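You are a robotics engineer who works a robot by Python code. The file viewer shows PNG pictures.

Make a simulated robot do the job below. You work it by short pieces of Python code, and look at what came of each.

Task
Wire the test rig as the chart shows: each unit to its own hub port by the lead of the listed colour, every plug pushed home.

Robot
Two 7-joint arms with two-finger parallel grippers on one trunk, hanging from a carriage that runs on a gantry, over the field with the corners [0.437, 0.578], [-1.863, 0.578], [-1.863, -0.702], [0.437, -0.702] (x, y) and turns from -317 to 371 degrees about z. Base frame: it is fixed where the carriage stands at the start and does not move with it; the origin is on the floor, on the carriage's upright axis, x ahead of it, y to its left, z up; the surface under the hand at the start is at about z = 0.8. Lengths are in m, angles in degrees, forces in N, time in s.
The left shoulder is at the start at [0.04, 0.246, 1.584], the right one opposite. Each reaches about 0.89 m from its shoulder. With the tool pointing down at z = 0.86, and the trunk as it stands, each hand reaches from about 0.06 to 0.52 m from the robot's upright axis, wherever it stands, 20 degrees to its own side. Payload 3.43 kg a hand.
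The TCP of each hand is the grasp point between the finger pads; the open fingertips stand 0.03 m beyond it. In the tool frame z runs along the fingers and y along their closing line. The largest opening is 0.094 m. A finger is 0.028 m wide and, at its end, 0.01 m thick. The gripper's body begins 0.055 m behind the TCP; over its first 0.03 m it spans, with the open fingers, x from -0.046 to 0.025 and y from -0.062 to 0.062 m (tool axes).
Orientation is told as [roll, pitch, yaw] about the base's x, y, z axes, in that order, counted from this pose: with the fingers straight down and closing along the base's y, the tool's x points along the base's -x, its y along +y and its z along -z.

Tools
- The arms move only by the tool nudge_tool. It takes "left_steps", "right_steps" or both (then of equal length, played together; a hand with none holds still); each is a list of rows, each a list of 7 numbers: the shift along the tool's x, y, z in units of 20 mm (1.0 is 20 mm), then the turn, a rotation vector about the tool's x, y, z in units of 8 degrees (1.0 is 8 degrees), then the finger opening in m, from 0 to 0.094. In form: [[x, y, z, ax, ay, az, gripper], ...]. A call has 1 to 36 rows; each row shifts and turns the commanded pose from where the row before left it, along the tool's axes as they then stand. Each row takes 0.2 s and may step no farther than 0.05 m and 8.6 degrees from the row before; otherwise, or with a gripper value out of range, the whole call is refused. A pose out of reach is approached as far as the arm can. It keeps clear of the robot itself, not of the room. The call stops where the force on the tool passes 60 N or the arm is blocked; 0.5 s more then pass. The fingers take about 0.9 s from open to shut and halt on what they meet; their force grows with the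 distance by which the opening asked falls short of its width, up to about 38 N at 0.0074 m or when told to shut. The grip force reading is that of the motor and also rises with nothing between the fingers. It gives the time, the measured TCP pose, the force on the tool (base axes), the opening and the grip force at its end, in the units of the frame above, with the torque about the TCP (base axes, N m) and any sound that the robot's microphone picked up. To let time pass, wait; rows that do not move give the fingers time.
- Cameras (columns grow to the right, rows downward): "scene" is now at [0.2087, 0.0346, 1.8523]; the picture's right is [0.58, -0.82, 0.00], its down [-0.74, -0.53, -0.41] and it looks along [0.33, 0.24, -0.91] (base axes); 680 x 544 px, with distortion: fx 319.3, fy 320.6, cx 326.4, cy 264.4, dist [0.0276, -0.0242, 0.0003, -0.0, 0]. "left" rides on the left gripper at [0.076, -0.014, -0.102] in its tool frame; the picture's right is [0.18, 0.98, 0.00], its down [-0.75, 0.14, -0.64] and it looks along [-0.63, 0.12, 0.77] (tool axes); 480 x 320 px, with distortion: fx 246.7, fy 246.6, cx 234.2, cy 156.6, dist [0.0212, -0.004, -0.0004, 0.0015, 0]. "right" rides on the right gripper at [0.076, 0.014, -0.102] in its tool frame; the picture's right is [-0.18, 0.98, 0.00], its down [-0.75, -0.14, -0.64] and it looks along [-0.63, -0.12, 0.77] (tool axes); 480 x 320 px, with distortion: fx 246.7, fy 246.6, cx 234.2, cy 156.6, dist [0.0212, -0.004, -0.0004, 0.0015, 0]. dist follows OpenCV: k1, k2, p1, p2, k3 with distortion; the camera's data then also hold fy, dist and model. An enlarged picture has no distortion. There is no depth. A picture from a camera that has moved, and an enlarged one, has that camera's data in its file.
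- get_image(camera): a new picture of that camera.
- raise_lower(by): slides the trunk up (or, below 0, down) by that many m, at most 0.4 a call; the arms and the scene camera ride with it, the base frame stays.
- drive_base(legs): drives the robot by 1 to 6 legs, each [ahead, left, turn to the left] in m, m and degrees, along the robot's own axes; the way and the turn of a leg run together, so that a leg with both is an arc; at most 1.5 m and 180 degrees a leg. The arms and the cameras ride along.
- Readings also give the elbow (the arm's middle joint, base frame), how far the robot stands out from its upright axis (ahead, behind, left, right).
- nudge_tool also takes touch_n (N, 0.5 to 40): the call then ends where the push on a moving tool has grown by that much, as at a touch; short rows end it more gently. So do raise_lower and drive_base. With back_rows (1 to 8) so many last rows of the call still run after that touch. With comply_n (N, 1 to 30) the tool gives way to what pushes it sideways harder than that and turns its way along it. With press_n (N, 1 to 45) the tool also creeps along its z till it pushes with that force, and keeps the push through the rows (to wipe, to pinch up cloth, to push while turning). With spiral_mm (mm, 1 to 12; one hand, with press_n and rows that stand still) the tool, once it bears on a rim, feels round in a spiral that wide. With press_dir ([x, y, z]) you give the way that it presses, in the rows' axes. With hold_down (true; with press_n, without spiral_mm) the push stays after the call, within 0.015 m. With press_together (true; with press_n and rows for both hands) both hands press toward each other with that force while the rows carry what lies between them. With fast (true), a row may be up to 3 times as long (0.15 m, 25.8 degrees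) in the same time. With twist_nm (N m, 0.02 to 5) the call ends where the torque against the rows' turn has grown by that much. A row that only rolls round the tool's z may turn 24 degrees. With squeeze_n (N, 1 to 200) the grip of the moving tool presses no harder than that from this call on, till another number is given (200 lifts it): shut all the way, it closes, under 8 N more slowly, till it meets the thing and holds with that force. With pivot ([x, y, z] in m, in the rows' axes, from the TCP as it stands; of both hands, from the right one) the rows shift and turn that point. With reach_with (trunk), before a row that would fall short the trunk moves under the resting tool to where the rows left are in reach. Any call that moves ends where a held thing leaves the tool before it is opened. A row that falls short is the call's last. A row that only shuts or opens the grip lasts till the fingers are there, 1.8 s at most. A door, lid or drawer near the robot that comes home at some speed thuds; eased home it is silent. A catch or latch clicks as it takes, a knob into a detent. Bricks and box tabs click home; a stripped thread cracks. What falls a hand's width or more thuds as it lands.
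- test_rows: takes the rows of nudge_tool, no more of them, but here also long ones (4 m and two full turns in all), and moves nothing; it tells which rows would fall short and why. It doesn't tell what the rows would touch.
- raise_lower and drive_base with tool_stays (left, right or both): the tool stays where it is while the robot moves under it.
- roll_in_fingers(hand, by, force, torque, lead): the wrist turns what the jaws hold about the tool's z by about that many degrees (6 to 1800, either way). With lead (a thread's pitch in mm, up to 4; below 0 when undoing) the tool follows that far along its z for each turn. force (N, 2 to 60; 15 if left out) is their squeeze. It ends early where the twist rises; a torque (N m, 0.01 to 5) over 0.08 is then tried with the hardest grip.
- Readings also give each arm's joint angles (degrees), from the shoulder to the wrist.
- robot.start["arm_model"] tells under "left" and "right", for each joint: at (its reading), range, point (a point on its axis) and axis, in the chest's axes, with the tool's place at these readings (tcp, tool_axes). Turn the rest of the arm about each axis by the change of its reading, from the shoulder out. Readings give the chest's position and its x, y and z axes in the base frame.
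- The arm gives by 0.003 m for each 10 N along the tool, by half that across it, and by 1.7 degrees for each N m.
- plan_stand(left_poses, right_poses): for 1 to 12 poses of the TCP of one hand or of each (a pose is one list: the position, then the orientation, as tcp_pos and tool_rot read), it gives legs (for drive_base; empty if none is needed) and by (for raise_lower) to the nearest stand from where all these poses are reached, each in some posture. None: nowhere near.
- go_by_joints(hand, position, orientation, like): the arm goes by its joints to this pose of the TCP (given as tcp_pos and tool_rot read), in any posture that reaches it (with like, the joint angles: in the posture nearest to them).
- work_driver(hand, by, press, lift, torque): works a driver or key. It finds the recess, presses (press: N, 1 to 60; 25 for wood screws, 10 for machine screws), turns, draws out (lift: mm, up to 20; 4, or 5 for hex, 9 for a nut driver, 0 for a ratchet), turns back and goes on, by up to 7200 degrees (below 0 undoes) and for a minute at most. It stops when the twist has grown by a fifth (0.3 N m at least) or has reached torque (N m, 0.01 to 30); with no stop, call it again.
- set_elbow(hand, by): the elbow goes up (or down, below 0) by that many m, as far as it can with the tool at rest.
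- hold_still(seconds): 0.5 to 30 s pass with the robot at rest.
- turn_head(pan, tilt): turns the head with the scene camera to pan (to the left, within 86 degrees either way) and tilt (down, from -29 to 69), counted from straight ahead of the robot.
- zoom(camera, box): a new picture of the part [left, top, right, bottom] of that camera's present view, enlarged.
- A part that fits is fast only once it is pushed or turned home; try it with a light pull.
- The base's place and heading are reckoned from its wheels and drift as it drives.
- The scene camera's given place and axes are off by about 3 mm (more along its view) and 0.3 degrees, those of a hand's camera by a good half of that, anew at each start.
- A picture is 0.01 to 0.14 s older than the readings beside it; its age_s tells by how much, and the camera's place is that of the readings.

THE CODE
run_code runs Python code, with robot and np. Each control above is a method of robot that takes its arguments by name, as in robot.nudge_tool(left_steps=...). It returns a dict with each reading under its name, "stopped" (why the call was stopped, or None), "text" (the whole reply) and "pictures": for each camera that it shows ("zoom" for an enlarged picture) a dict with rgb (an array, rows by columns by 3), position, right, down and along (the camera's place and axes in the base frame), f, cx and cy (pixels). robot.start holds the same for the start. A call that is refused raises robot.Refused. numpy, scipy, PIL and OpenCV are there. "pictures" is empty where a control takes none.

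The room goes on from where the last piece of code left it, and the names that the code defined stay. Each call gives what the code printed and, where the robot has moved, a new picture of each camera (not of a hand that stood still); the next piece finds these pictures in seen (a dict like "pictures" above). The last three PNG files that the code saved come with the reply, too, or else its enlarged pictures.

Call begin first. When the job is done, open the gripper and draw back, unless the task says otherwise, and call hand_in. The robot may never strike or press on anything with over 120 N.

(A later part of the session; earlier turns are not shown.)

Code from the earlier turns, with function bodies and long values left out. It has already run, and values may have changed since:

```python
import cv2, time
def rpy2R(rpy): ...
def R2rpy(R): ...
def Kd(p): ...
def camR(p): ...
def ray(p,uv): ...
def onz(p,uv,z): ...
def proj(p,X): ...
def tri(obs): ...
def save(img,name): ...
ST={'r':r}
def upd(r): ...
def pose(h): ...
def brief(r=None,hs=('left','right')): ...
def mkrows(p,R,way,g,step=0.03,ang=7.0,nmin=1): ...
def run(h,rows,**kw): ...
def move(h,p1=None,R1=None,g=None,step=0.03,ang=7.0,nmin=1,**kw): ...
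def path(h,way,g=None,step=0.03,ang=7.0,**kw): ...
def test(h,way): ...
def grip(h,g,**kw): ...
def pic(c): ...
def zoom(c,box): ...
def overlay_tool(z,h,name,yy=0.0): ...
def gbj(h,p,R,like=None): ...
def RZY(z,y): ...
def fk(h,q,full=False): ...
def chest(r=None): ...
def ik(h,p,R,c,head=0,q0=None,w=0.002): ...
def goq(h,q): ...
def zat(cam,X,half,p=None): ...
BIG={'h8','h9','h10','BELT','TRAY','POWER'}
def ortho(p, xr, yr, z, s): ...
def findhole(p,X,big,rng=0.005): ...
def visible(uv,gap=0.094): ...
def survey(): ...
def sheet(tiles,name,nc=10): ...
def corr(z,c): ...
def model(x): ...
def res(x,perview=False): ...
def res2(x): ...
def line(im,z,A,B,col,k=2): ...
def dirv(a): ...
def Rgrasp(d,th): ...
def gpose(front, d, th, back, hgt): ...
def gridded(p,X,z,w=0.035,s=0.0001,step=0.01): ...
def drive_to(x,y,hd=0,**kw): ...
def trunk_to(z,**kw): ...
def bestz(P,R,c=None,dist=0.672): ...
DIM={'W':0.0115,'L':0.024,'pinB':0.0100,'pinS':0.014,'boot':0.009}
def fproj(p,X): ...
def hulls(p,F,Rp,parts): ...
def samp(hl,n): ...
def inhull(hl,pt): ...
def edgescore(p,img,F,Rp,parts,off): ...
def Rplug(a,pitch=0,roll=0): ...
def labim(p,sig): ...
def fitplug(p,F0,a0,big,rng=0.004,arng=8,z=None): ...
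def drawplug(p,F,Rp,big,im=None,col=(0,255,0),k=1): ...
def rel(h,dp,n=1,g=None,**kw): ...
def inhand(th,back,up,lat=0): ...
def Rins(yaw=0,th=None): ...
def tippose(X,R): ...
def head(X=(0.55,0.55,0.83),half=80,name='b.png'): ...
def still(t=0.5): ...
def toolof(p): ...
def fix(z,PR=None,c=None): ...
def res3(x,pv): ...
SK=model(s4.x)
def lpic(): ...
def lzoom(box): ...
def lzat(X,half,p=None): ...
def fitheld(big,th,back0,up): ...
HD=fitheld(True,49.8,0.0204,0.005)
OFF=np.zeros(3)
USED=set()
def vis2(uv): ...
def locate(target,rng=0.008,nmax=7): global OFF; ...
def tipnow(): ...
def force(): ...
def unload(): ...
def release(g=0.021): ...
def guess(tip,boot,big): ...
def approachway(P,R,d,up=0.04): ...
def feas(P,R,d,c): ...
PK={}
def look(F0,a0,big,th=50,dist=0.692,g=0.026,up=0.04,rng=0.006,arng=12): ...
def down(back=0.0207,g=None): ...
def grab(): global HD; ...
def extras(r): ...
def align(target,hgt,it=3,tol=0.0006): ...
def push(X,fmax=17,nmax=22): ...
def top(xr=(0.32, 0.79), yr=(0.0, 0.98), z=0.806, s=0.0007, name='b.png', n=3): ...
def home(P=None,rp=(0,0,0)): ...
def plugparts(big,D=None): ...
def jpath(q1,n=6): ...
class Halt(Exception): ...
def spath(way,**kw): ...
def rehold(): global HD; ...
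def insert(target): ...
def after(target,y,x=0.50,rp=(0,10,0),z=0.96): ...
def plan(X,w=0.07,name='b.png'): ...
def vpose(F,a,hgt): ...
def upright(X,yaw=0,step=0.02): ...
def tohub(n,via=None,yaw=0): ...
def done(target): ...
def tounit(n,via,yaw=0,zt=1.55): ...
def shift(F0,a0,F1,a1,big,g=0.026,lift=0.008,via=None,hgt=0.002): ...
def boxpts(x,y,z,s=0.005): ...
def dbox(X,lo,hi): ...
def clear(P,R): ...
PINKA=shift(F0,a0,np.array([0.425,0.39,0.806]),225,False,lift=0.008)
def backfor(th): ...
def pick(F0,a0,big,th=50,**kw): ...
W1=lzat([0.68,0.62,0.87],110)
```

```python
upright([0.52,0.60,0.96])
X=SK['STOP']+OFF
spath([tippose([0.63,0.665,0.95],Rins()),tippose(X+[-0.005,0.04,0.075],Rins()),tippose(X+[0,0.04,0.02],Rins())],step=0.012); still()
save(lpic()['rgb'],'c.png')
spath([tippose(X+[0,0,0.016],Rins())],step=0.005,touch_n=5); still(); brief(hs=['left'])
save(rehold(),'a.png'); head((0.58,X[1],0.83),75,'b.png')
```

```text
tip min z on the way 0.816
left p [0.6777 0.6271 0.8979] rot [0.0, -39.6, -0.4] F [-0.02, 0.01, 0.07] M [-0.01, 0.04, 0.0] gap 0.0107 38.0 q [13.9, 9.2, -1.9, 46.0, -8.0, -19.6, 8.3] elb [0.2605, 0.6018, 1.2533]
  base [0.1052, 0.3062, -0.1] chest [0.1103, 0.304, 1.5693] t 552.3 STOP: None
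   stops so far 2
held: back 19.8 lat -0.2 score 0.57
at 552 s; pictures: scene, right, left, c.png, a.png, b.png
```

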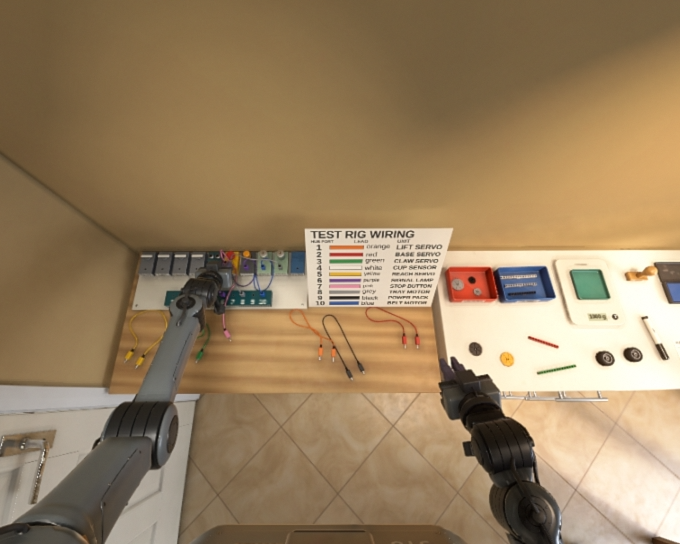

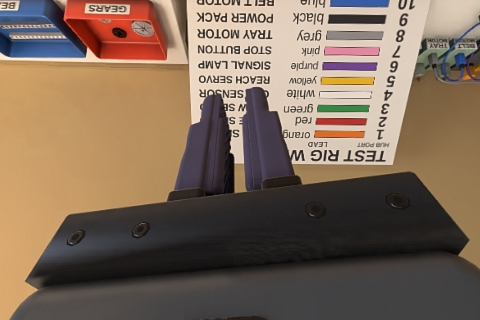

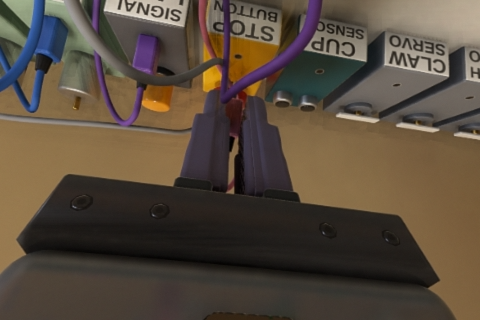

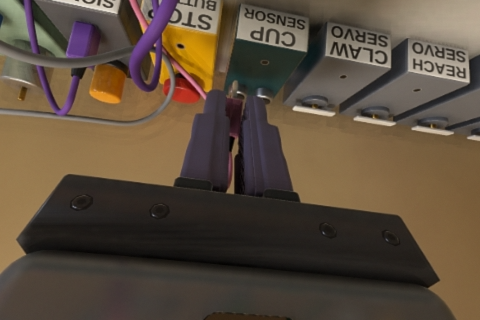

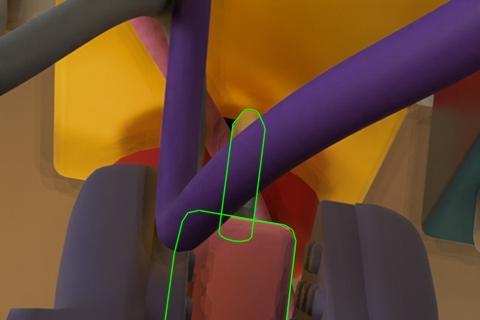

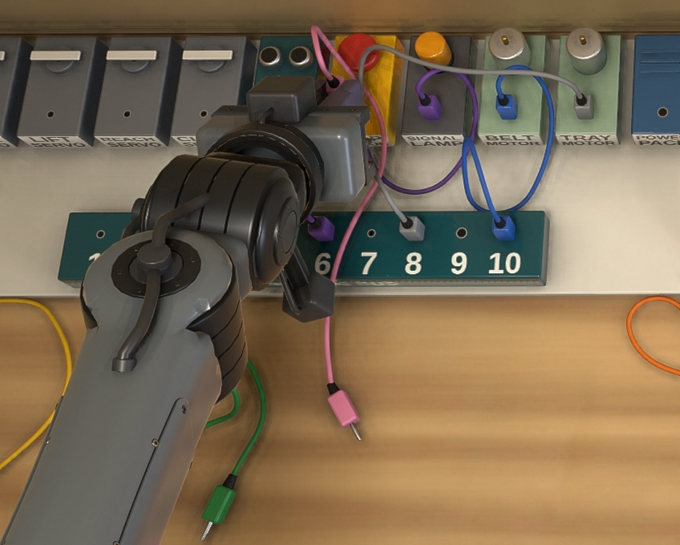

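```python
X,e=align('STOP',0.004,tol=0.0005)
save(cv2.resize(lzoom([174,35,294,115])['rgb'],None,fx=2,fy=2),'a.png'); head((0.70,0.62,0.85),30,'b.png'); print(force())
```

```text
located by [('STOP', 0.06), ('CUP', 0.13), ('CLAW', 0.1), ('REACH', 0.17)] OFF [-0.7005  0.9106 -0.5293]
  err mm [ -1.3646  -0.7657 -12.4039]
located by [('STOP', 0.16), ('CUP', 0.03), ('CLAW', 0.12)] OFF [-1.0144 -0.1551  0.4834]
  err mm [ 0.3668  0.9544 -0.5054]
located by [('STOP', 0.14), ('CUP', 0.09), ('CLAW', 0.16)] OFF [ 0.8255 -0.2108 -0.2378]
  err mm [ 0.1922 -0.2565 -0.4464]
[-0.07 -0.19 -0.06]
at 555 s; pictures: scene, left, a.png, b.png
```

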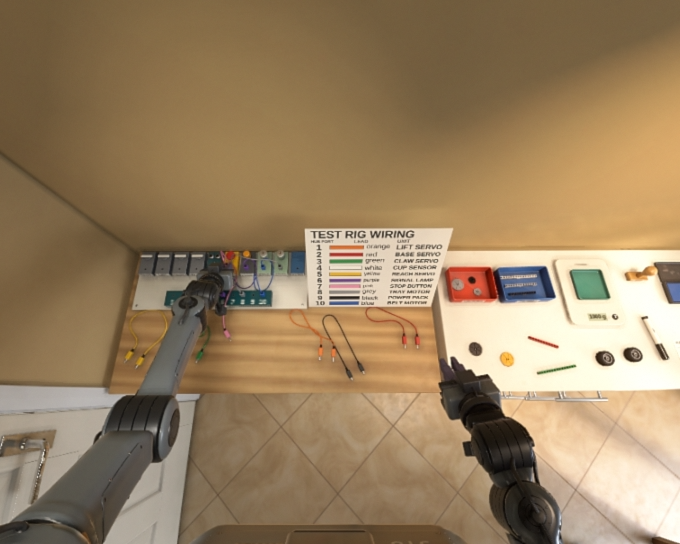

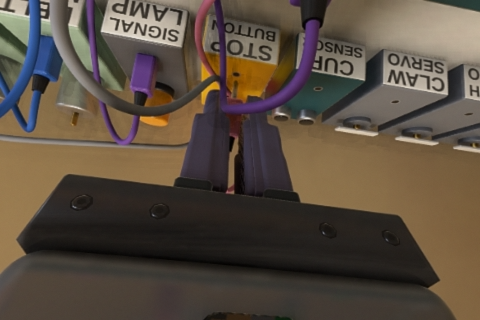

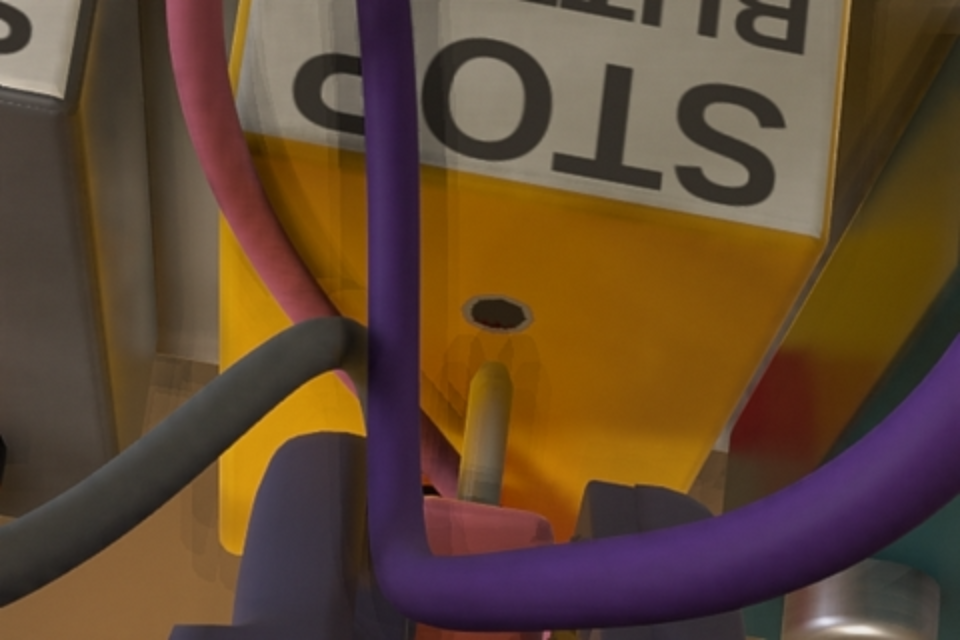

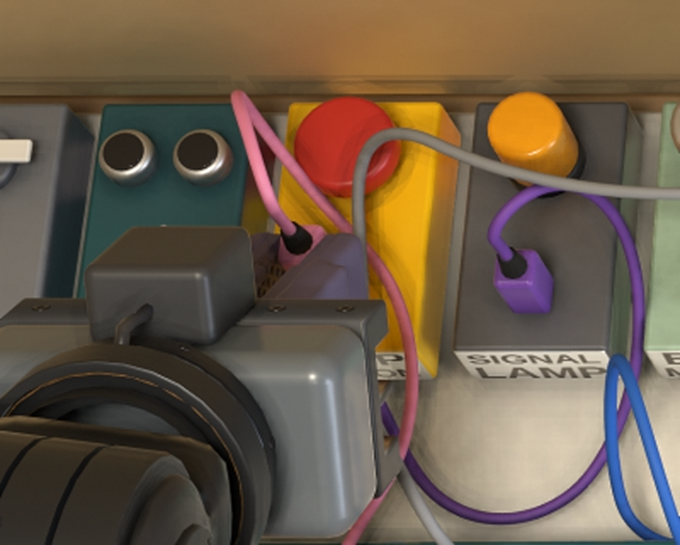

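```python
def park(y=None):
    y=chest()[0][1]+0.2 if y is None else y
    P,R=pose('left'); spath([([0.45,0.5*(P[1]+y),1.02],rpy2R([0,-15,0])),([0.30,y,1.0],rpy2R([0,-10,0]))],touch_n=None) if False else spath([([0.45,0.5*(P[1]+y),1.02],rpy2R([0,-15,0])),([0.30,y,1.0],rpy2R([0,-10,0]))]); still()
if insert('STOP'):
    done('STOP'); park(); im=top(yr=(0.35,0.95),n=3)
```

```text
located by [('STOP', 0.23), ('CUP', 0.08), ('CLAW', 0.04), ('REACH', 0.19)] OFF [ 0.8381 -0.2291 -0.321 ]
  err mm [ 0.2509 -0.3093 -0.4516]
tip-X [-0.5356  0.818  -4.1909] [-1.66 -0.05  2.1 ]
4.3:(-2,-0,3) 6.6:(-2,-0,2) 6.4:(-2,-1,3) 8.6:(-1,-0,4) 8.4:(-4,-0,6) 9.5:(-3,-1,8) 9.8:(-5,-1,12) 10.8:(-3,-1,10) 11.7:(-5,-1,14) 11.7:(-6,-1,16) 12.2:(-7,-1,19)*
heard [('heard', 'snap')] depth 12.2 of 14.0 gap 0.0107
NOT HOME
at 567 s; pictures: scene, left, a.png
```

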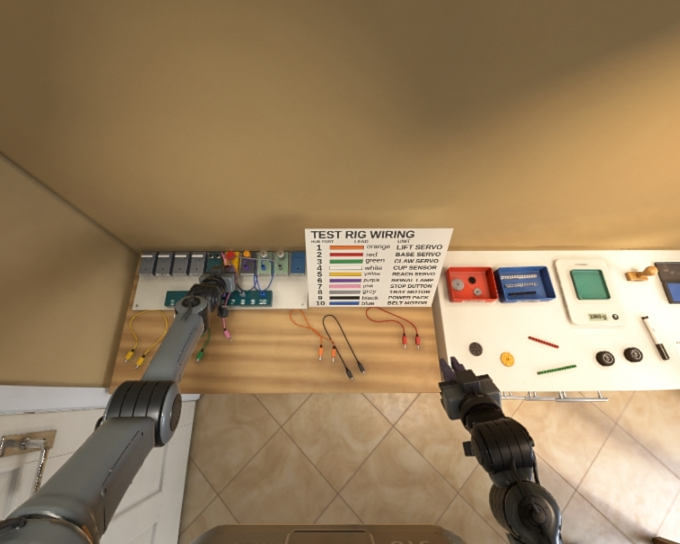

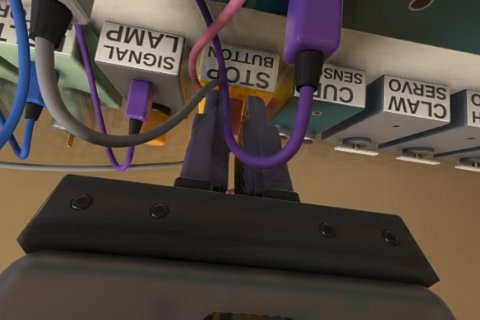

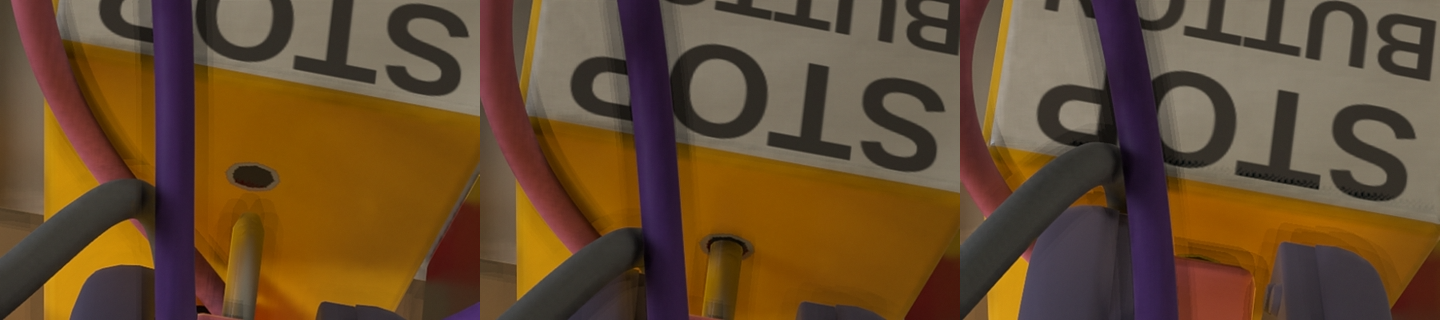

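```python
unload(); grip('left',0.017); still(); print(force())
rel('left',[0,0,0.003],n=2); still(); print(force(),(tipnow()-PK['X'])*1000)
im0=lzoom([194,55,274,108])['rgb']
grip('left',0.0); still(); print(force(),ST['r']['left_finger_gap'],(tipnow()-PK['X'])*1000)
im1=lzoom([194,55,274,108])['rgb']
ok=push(PK['X'])
im2=lzoom([194,55,274,108])['rgb']; save(np.hstack([im0,im1,im2]),'a.png')
```

```text
unloaded [3.24 0.71 0.74]
[1.67 0.25 2.37]
[-0.13  0.68  0.07] [-4.6836 -0.4919 -9.8622]
[ 0.24 -0.24  0.17] 0.0109 [-4.5836 -0.5919 -9.7622]
9.9:(-2,-0,4) 11.5:(-4,-1,9) 11.7:(-3,-1,9) 13.3:(-3,-1,11) 13.3:(-4,-2,15) 13.5:(-4,-0,16) 13.6:(-7,-1,23)
heard [] depth 13.6 of 14.0 gap 0.0109
at 580 s; pictures: scene, a.png
```

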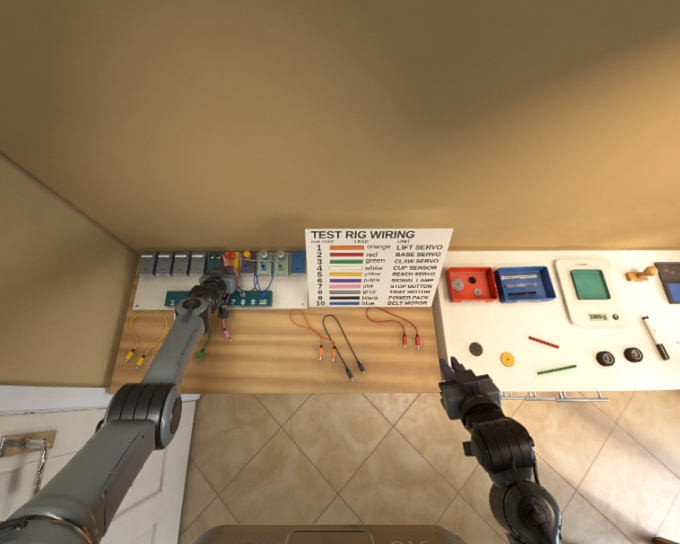

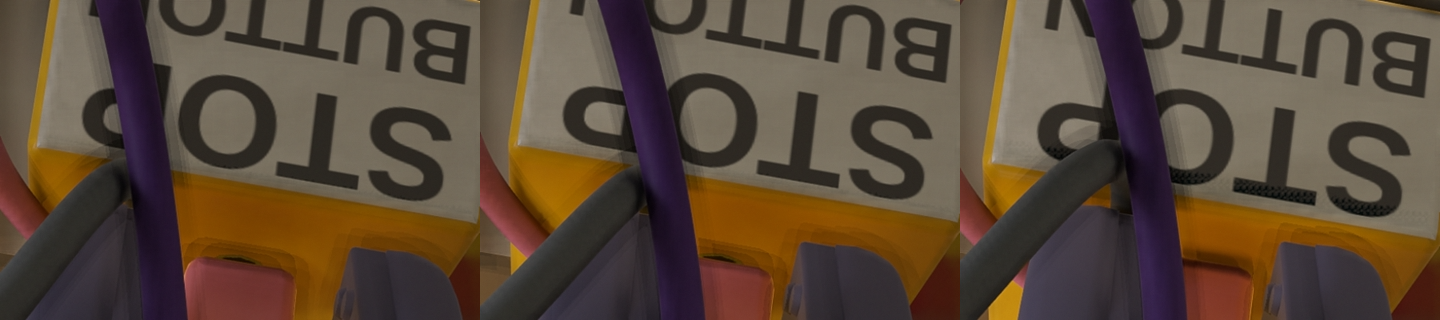

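```python
def unload():
    for i in range(3):
        f=force()
        if np.linalg.norm(f)<3.5: break
        rel('left',f*np.array([0.00005,0.0001,0.00022])); still()
    print('unloaded',force())
USED.add('STOP'); release()
def seat(n,half=28):
    z=lzat(SK[n]+OFF+[0,0,0.008],half); return z
X,T=locate('STOP'); z=seat('STOP')
Rv=np.array([[0,0,1.],[0,1,0],[-1,0,0]])
save(np.hstack([z['rgb'],drawplug(z,X,Rv,False)]),'a.png'); brief(hs=['left'])
```

```text
unloaded [ 5.91  1.24 -0.29]
located by [('CUP', 0.2), ('CLAW', 0.03), ('REACH', 0.14)] OFF [-1.4144 -0.2017 -0.4213]
left p [0.6444 0.6244 0.9169] rot [-0.1, -39.8, -0.2] F [-0.1, -0.18, -0.14] M [0.01, 0.03, 0.02] gap 0.021 0.1 q [4.6, 9.8, -0.7, 61.2, -8.6, -25.4, 9.9] elb [0.2086, 0.6077, 1.2393]
  base [0.1052, 0.3062, -0.1] chest [0.1095, 0.3042, 1.5691] t 586.9 STOP: None
   stops so far 2
at 587 s; pictures: scene, left, a.png
```

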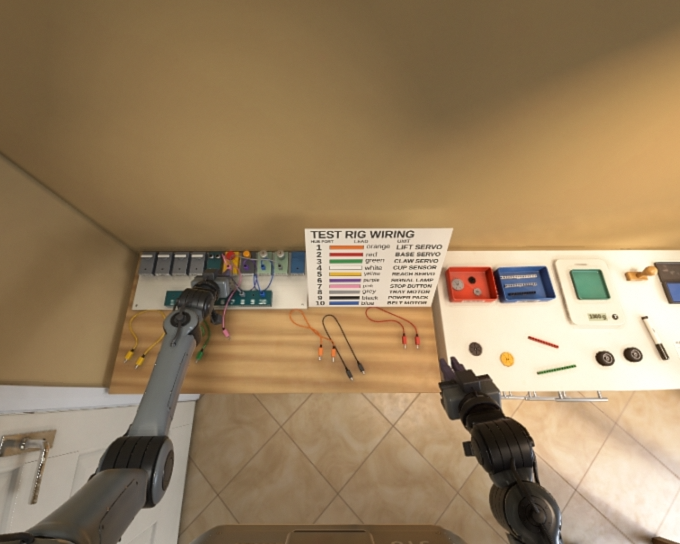

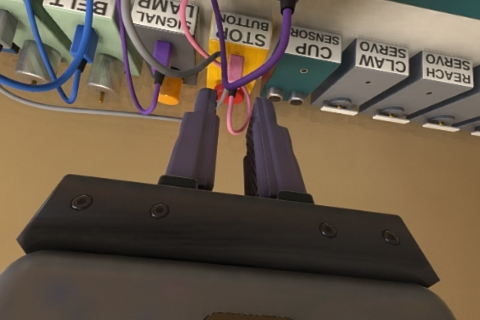

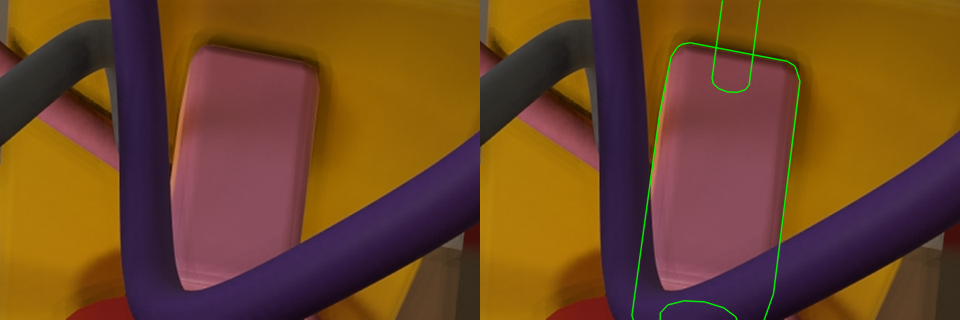

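```python
def push(X,fmax=17,nmax=26):
    pin=DIM['pinB'] if HD['big'] else DIM['pinS']; heard=[]; log=[]
    for i in range(nmax):
        f=force(); fl=f[:2]+np.array([0.22*max(f[2],0),0]); lat=np.clip(fl*0.0001,-0.0004,0.0004)*(np.abs(fl)>0.8)
        dep=(X-tipnow())[2]; dz=0.0015 if dep>0.003 else 0.001
        r=rel('left',[lat[0],lat[1],-dz]); ex=extras(r); r=still(); ex+=extras(r); heard+=ex
        f=force(); dep=(X-tipnow())[2]; log.append('%.1f:(%.0f,%.0f,%.0f)%s'%(dep*1e3,*f,'*' if ex else ''))
        if f[2]>fmax or np.linalg.norm(f[:2])>10 or (dep<0.0022 and f[2]>5.5) or dep>pin+0.003: break
    print(' '.join(log)); print('heard',heard,'depth %.1f of %.1f'%(dep*1e3,pin*1e3),'gap',r['left_finger_gap'])
    return dep>pin-0.0015 and f[2]>fmax
Rv=np.array([[0,0,1.],[0,1,0],[-1,0,0]])
def done(target):
    USED.add(target); release(); X,T=locate(target,rng=0.005); z=seat(target,40)
    if X is None: X=SK[target]+OFF
    save(np.hstack([z['rgb'],drawplug(z,X,Rv,target in BIG)]),'c.png')
    P,R=pose('left'); spath([(P+[-0.025,0,0.05],R)],touch_n=5); still()
P,R=pose('left'); spath([(P+[-0.025,0,0.06],R)],touch_n=5); still()
park(); im=top(yr=(0.35,0.95),n=3)
```

```text
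at 594 s; pictures: scene, left, b.png
```

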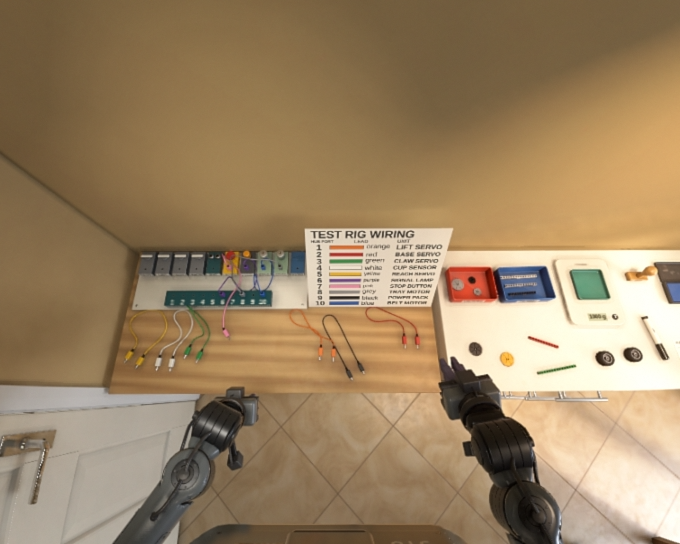

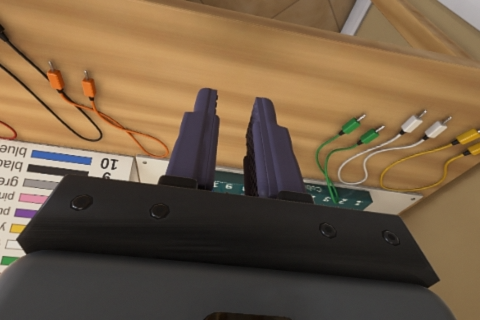

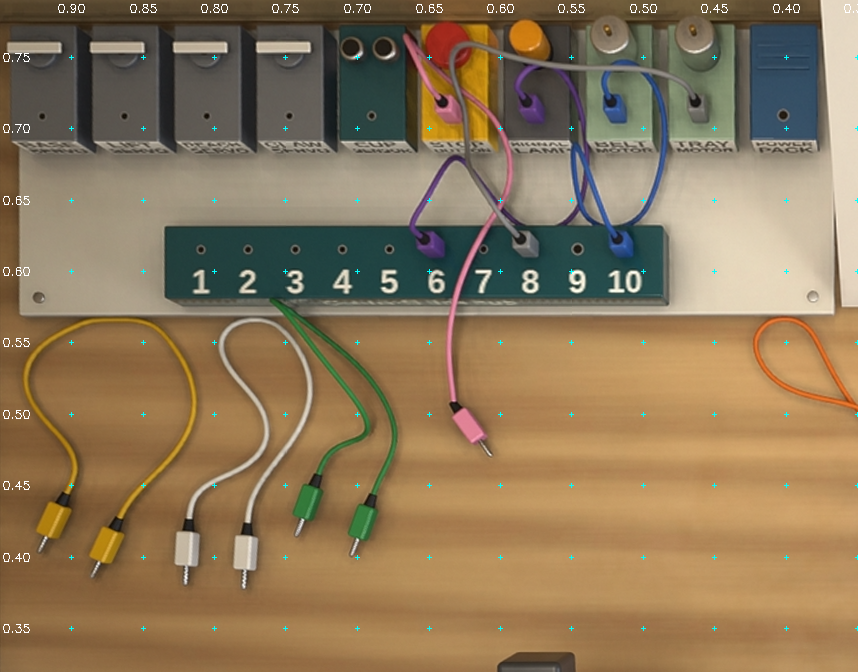

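```python
def options(F0,a0,ths=(50,45,40,35),c=None,dist=0.69):
    d=dirv(a0)
    for th in ths:
        P,R=gpose(F0,d,th,backfor(th),0)
        cc=chest()[0].copy() if c is None else np.r_[c,0]; cc[2]=bestz(P,R,cc,dist); print(th,cc,clear(P,R),ik('left',P,R,cc)[0],feas(P,R,d,cc)[:90])
F0,a0=guess((0.471,0.606),(0.508,0.632),False); options(F0,a0)
```

```text
50 [0.1095 0.3042 1.4204] {'hub': 0, 'units': 66, 'tops': 64, 'plugs': 0, 'chart': 238, 'wall': 97} [  31.    6.   25.   32.    8. -111.    5.] every row is in reach
45 [0.1095 0.3042 1.4459] {'hub': 6, 'units': 76, 'tops': 80, 'plugs': 3, 'chart': 236, 'wall': 108} [  30.    6.   25.   32.    7. -105.    5.] every row is in reach
40 [0.1095 0.3042 1.4708] {'hub': 14, 'units': 85, 'tops': 97, 'plugs': 10, 'chart': 234, 'wall': 118} [ 28.   5.  25.  32.   6. -99.   6.] every row is in reach
35 [0.1095 0.3042 1.4947] {'hub': 21, 'units': 93, 'tops': 112, 'plugs': 18, 'chart': 232, 'wall': 129} [ 26.   5.  25.  32.   5. -92.   7.] every row is in reach
at 594 s; pictures: scene
```

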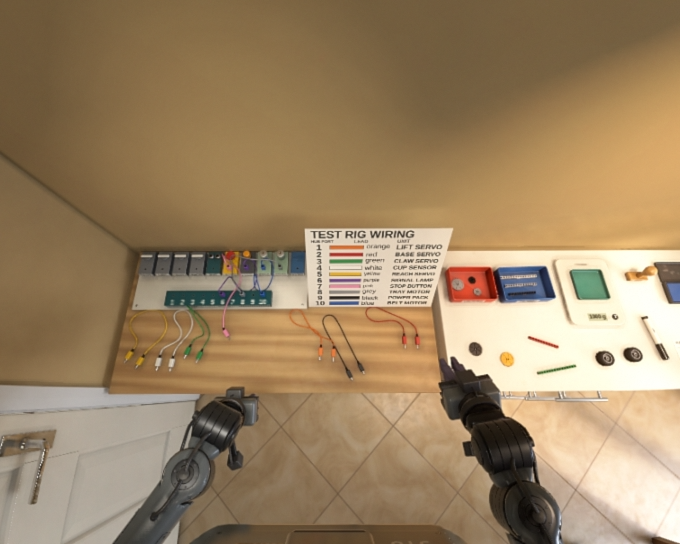

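```python
spath([([0.42,0.57,0.97],rpy2R([0,0,10]))],g=0.026)
pick(F0,a0,False,th=40,dist=0.69)
```

```text
left p [0.5043 0.6309 0.8724] rot [0.2, 39.5, 35.1] F [-0.01, -0.16, 0.17] M [-0.02, -0.05, 0.0] gap 0.0257 0.0 q [26.6, 5.8, 28.3, 33.1, -8.5, -98.6, 19.0] elb [0.3261, 0.5982, 1.226]
  base [0.1052, 0.3063, -0.1] chest [0.1093, 0.3043, 1.5142] t 599.7 STOP: None
   stops so far 2
fit [0.4844 0.6157 0.806 ] 217.4 2.33
{'hub': 14, 'units': 83, 'tops': 97, 'plugs': 5, 'chart': 239, 'wall': 118}
corner [0.5042 0.6305 0.8009] F [-0.08 -0.2  -0.21] touch
fit [0.4844 0.6153 0.8068] 216.4 2.26 back 25.0 side -0.1
gap 0.0108 38.3 [-0.03 -0.09  0.02]
gap 0.0108 [-0.05  0.09  0.12] th 40.30092609878472
held: back 23.2 lat 0.3 score 0.74
at 608 s; pictures: scene, right, left, a.png, b.png, c.png
```

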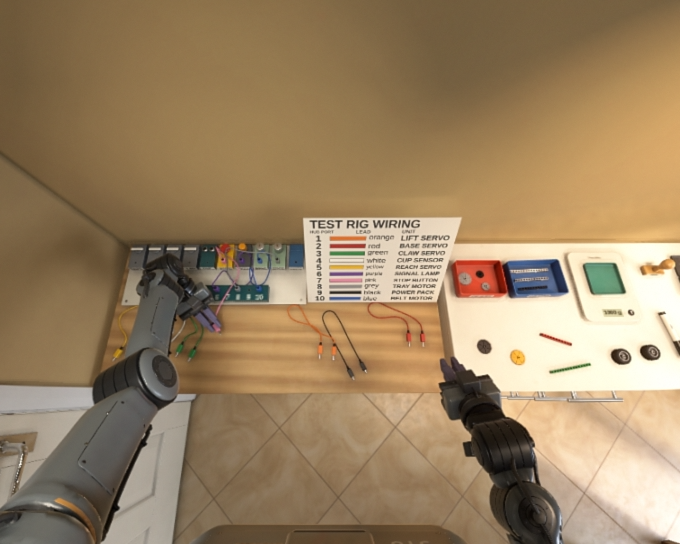

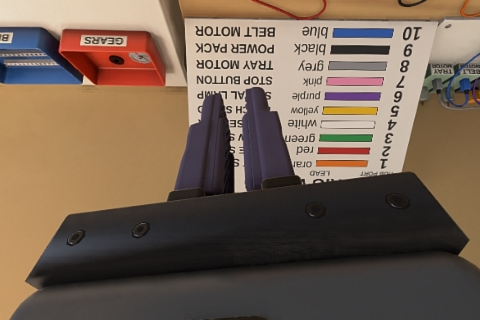

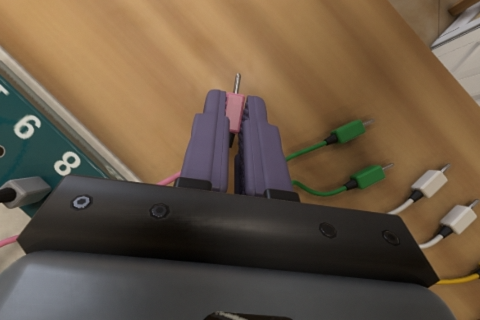

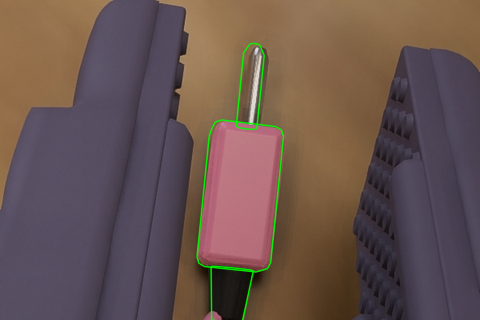

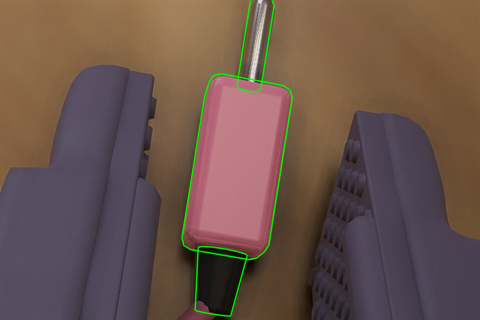

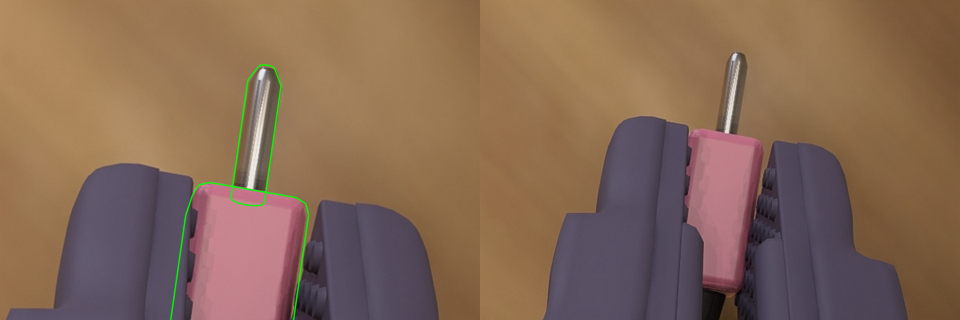

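```python
assert 0.0098<ST['r']['left_finger_gap']<0.0118 and abs(HD['th']-40)<2
tohub('h7',via=[0.55,0.605,0.95])
```

```text
tip min z on the way 0.839
left p [0.5828 0.6047 0.8963] rot [0.2, -49.5, 0.1] F [-0.04, 0.36, -0.11] M [-0.03, -0.01, 0.03] gap 0.0108 38.2 q [-11.8, 6.1, 2.4, 81.0, -5.0, -19.7, 6.0] elb [0.1128, 0.5858, 1.1748]
  base [0.1052, 0.3062, -0.1] chest [0.1086, 0.3038, 1.5105] t 618.9 STOP: None
   stops so far 2
held: back 23.1 lat 0.2 score 0.82
at 619 s; pictures: scene, left, a.png, b.png
```

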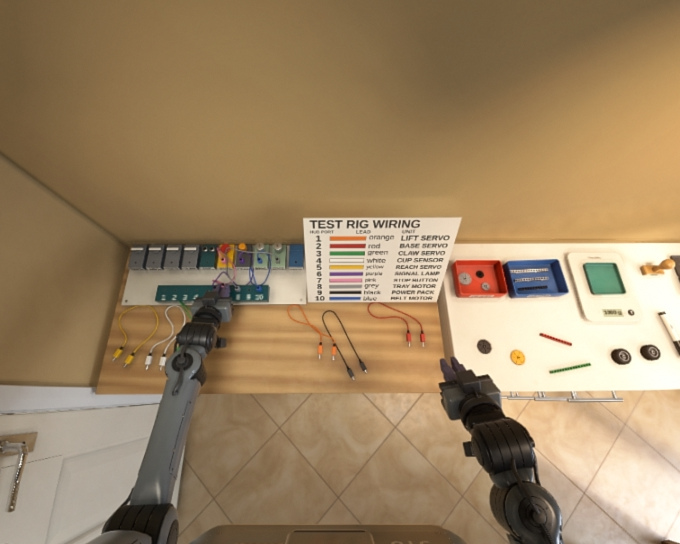

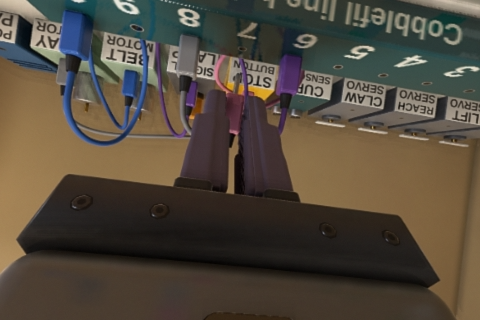

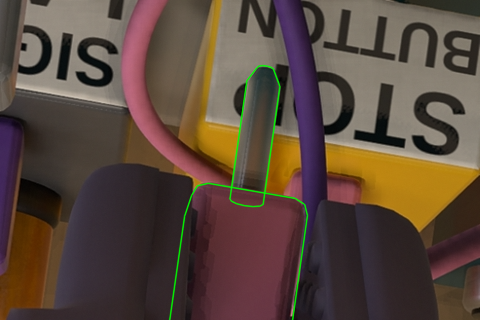

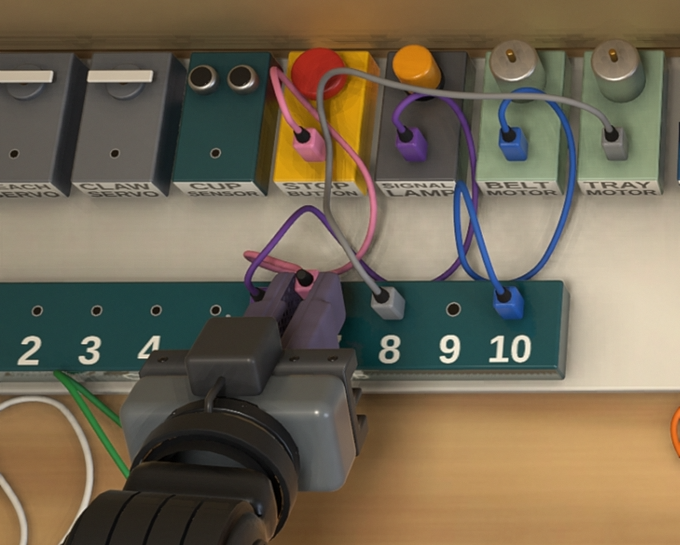

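```python
if insert('h7'): done('h7'); head((0.63,0.57,0.83),60,'b.png')
```

```text
located by [('h7', 0.19), ('h5', 0.05), ('h9', 0.15), ('h4', 0.09), ('CUP', 0.07), ('h3', 0.1), ('h2', 0.1)] OFF [-0.2911  0.6386  0.4087]
  err mm [  0.9383   0.3045 -11.8813]
located by [('h7', 0.1), ('h5', 0.07), ('h9', 0.26), ('h4', 0.15), ('CUP', 0.04), ('h3', 0.09), ('h2', 0.23)] OFF [-2.8264 -0.5742  0.7587]
  err mm [-0.0314  0.0377  0.3092]
tip-X [ 1.1123 -0.1067 -3.5636] [-0.06 -1.39  0.74]
4.0:(-0,-1,2) 6.0:(-1,-1,4) 8.3:(-0,-1,3) 8.0:(-1,-1,3) 9.4:(-2,-1,6) 10.9:(-3,-1,9) 11.3:(-3,-1,10) 12.8:(-2,-2,8) 15.5:(-3,-0,9)* 15.6:(-3,-0,10) 15.6:(-6,-1,16) 15.7:(-7,-2,18)
heard [('heard', 'snap')] depth 15.7 of 14.0 gap 0.0108
OK
unloaded [0.47 0.23 3.2 ]
located by [('h5', 0.08), ('h9', 0.19), ('h4', 0.09), ('CUP', 0.17), ('h3', 0.03), ('h2', 0.09), ('CLAW', 0.11)] OFF [-0.0745  1.6338  0.481 ]
at 644 s; pictures: scene, left, a.png, c.png, b.png
```

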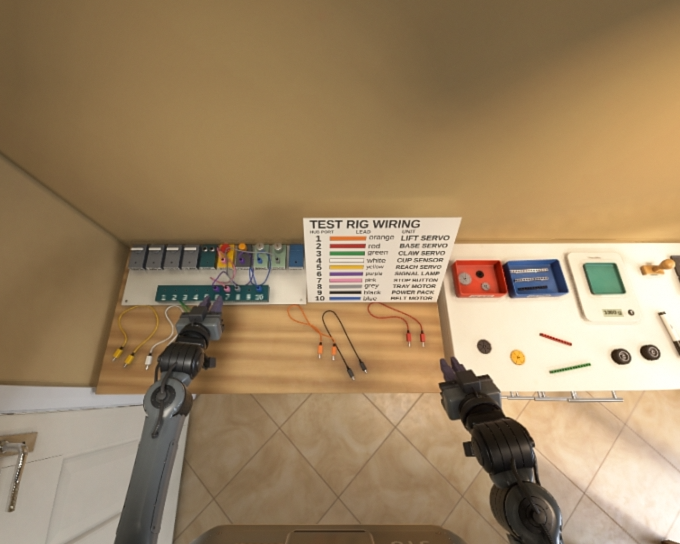

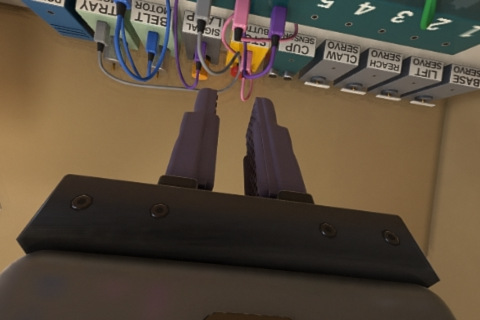

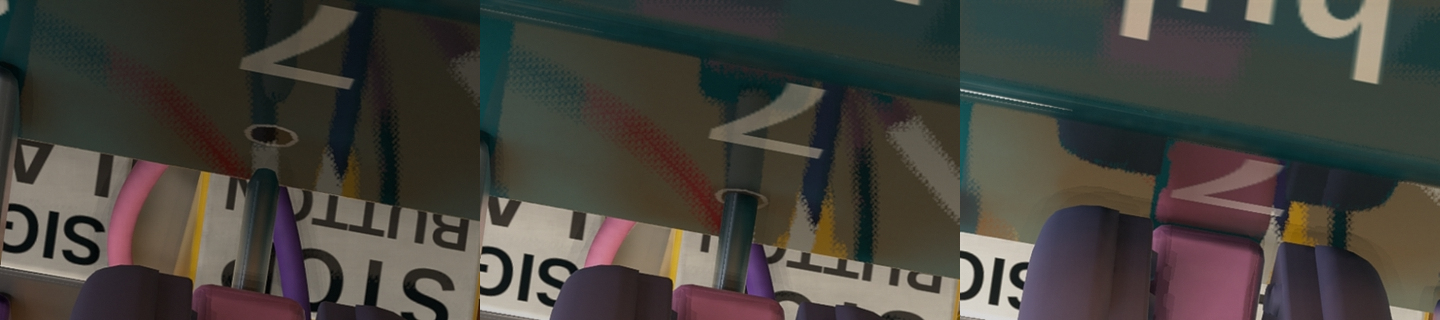

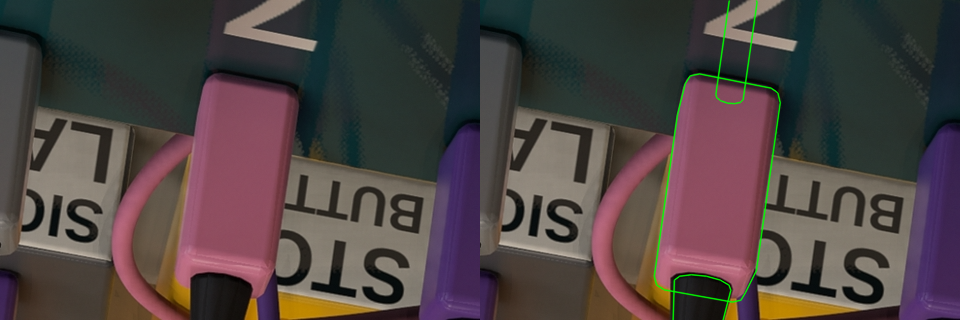

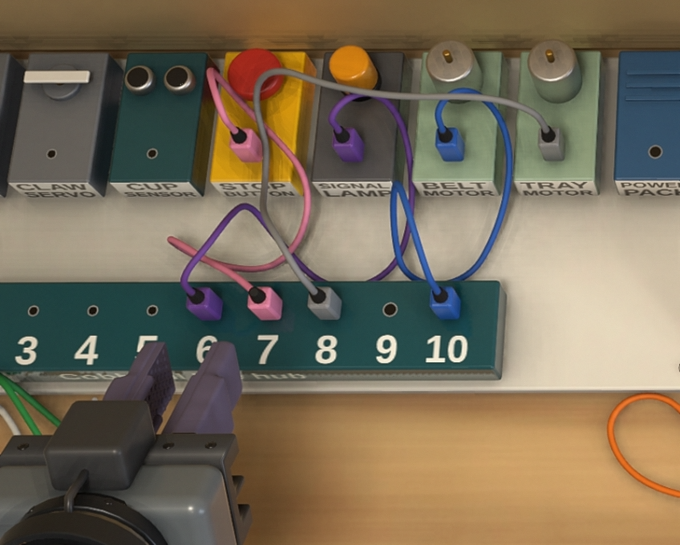

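```python
r=trunk_to(1.56); r=home([0.42,0.52,1.0]); still()
r=drive_to(0.11,0.48,0); still(); brief()
spath([([0.33,0.55,1.02],rpy2R([0,-10,0]))]); still(); brief(hs=['left'])
im=top(yr=(0.45,0.97),n=3)
```

```text
left p [0.4239 0.6938 1.0005] rot [0.0, -0.2, 0.1] F [0.21, 0.23, 0.11] M [0.01, 0.0, 0.01] gap 0.0208 0.1 q [-20.3, 2.1, -5.5, 108.6, -1.3, -88.1, 7.5] elb [0.0663, 0.7341, 1.2319]
right p [0.3667 0.2117 1.1145] rot [-8.4, -37.3, 14.6] F [0.01, 0.03, 0.05] M [0.01, 0.0, -0.01] gap 0.0123 0.0 q [-55.0, 12.5, -0.3, 137.6, 0.7, -44.4, 0.2] elb [-0.0981, 0.1583, 1.3463]
  base [0.1142, 0.478, -0.3] chest [0.1146, 0.4767, 1.5612] t 649.7 STOP: None
   stops so far 2
left p [0.3308 0.5505 1.0214] rot [0.0, -9.9, 0.0] F [-0.15, -0.26, -0.04] M [0.04, 0.0, 0.02] gap 0.0208 0.1 q [-5.8, 29.9, -64.9, 116.7, 20.4, -83.1, 48.3] elb [0.135, 0.8688, 1.2545]
  base [0.1142, 0.4781, -0.3] chest [0.1146, 0.4768, 1.5612] t 651.9 STOP: None
   stops so far 2
at 652 s; pictures: scene, right, left, b.png
```

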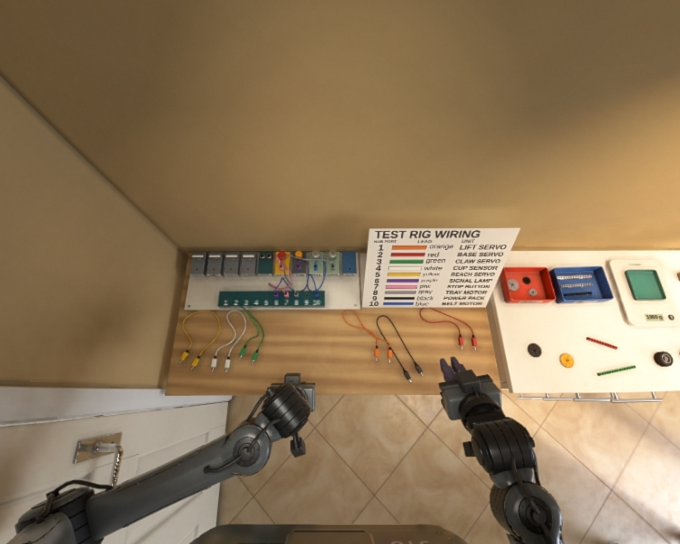

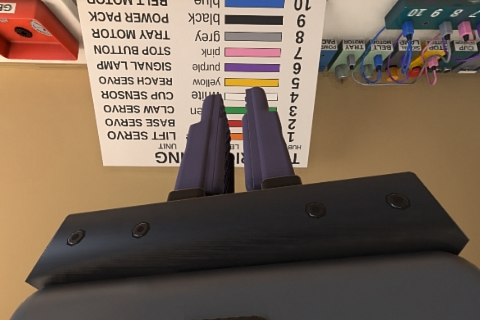

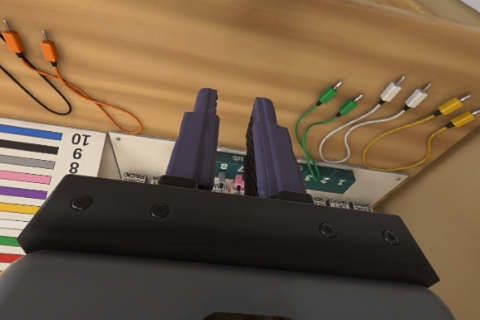

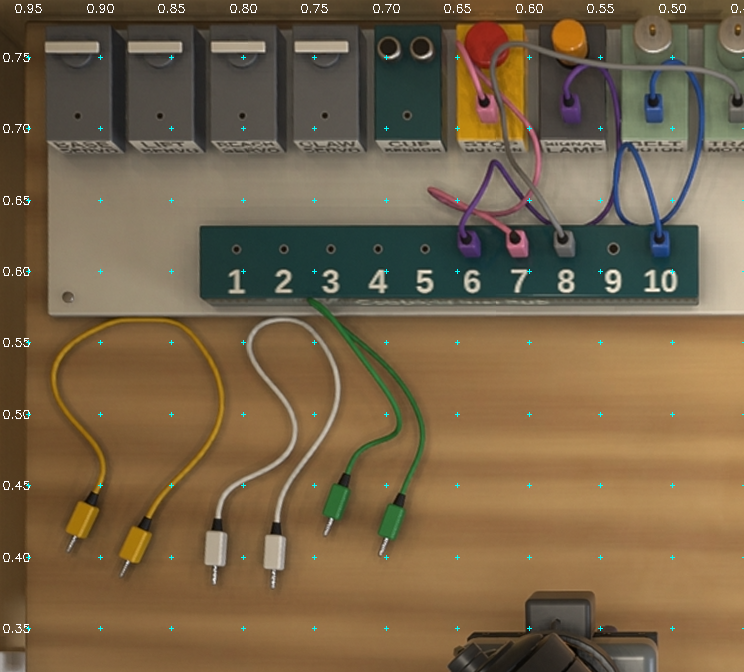

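```python
r=home([0.44,0.72,0.97]); still(); brief(hs=['left'])
F0,a0=guess((0.416,0.7415),(0.458,0.727),False); options(F0,a0,ths=(50,45))
pick(F0,a0,False,th=48)
```

```text
left p [0.4403 0.7199 0.9707] rot [-0.2, -0.1, 0.1] F [0.34, 0.03, -0.24] M [-0.01, -0.03, -0.01] gap 0.0208 0.0 q [-17.4, 0.4, 0.4, 101.5, -5.4, -84.0, 5.4] elb [0.0822, 0.7252, 1.2303]
  base [0.1142, 0.4781, -0.3] chest [0.1146, 0.4768, 1.5612] t 655.5 STOP: None
   stops so far 2
50 [0.1146 0.4768 1.4798] {'hub': 22, 'units': 85, 'tops': 90, 'plugs': 35, 'chart': 269, 'wall': 126} [  24.    1.  -14.   32.   -5. -105.   -4.] every row is in reach
45 [0.1146 0.4768 1.5028] {'hub': 30, 'units': 103, 'tops': 108, 'plugs': 50, 'chart': 278, 'wall': 137} [ 23.   1. -13.  32.  -5. -99.  -5.] every row is in reach
left p [0.4585 0.7287 0.8712] rot [0.4, 48.2, -18.9] F [0.31, -0.1, 0.18] M [0.0, 0.01, 0.0] gap 0.0259 0.1 q [25.9, 1.2, -11.1, 27.3, -18.4, -100.5, 7.5] elb [0.3319, 0.7206, 1.2391]
  base [0.1142, 0.4781, -0.3] chest [0.1141, 0.4781, 1.5317] t 660.1 STOP: None
   stops so far 2
fit [0.4294 0.7422 0.806 ] 159.9 2.5
{'hub': 24, 'units': 91, 'tops': 97, 'plugs': 41, 'chart': 274, 'wall': 129}
corner [0.4484 0.7335 0.8002] F [-0.03 -0.35 -0.12] touch
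fit [0.4288 0.7408 0.8062] 154.1 2.23 back 20.8 side 0.1
Traceback (most recent call last):
  File "code85", line 4, in <module>
    pick(F0,a0,False,th=48)
    ~~~~^^^^^^^^^^^^^^^^^^^
  File "code69", line 7, in pick
    if not down(back=backfor(th)): raise Halt('down')
                                   ^^^^^^^^^^^^^^^^^^
Halt: down
at 664 s; pictures: scene, right, left, a.png, b.png
```

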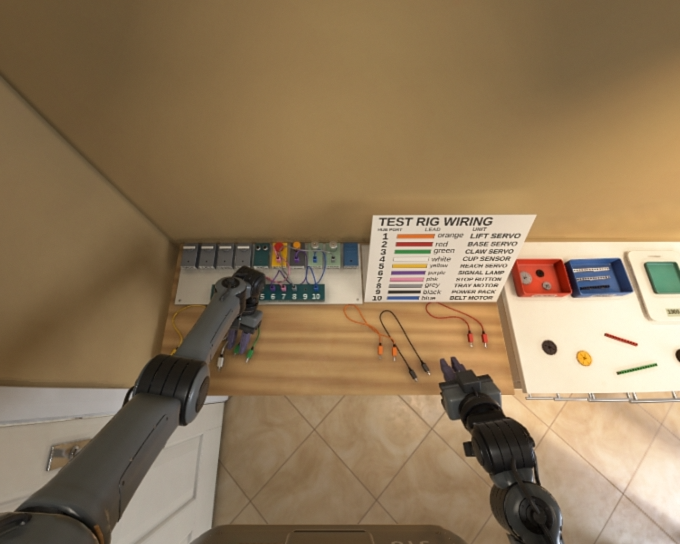

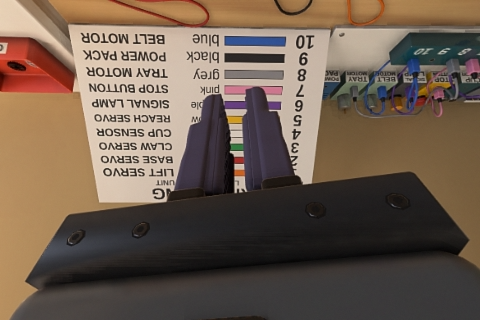

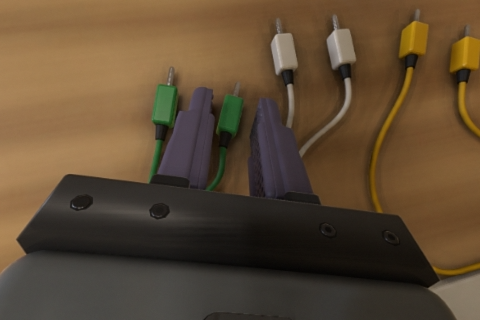

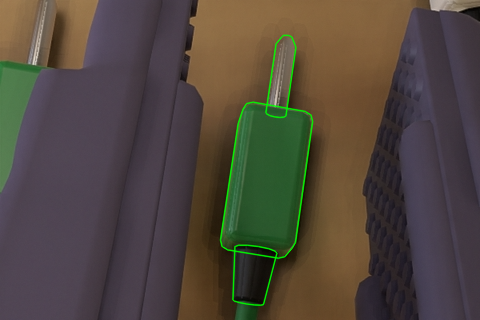

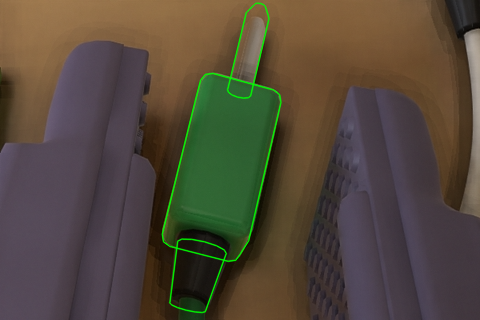

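```python
r=upd(robot.raise_lower(by=0.07)); r=home([0.43,0.70,0.94]); still()
F0,a0=guess((0.401,0.704),(0.444,0.688),False)
GB=shift(F0,a0,np.array([0.375,0.655,0.806]),180,False,lift=0.01); print(GB)
r=home([0.40,0.60,1.0]); still()
im=top(yr=(0.55,0.97),n=2)
```

```text
fit [0.4155 0.7021 0.806 ] 160.1 2.79
gap 0.0107
pull [-0.08 -0.03  0.06]
now [0.3756 0.6566 0.806 ] 176.3 2.61
(array([0.3756, 0.6566, 0.806 ]), np.float64(176.28220701748188))
at 685 s; pictures: scene, right, left, a.png, d.png, b.png
```

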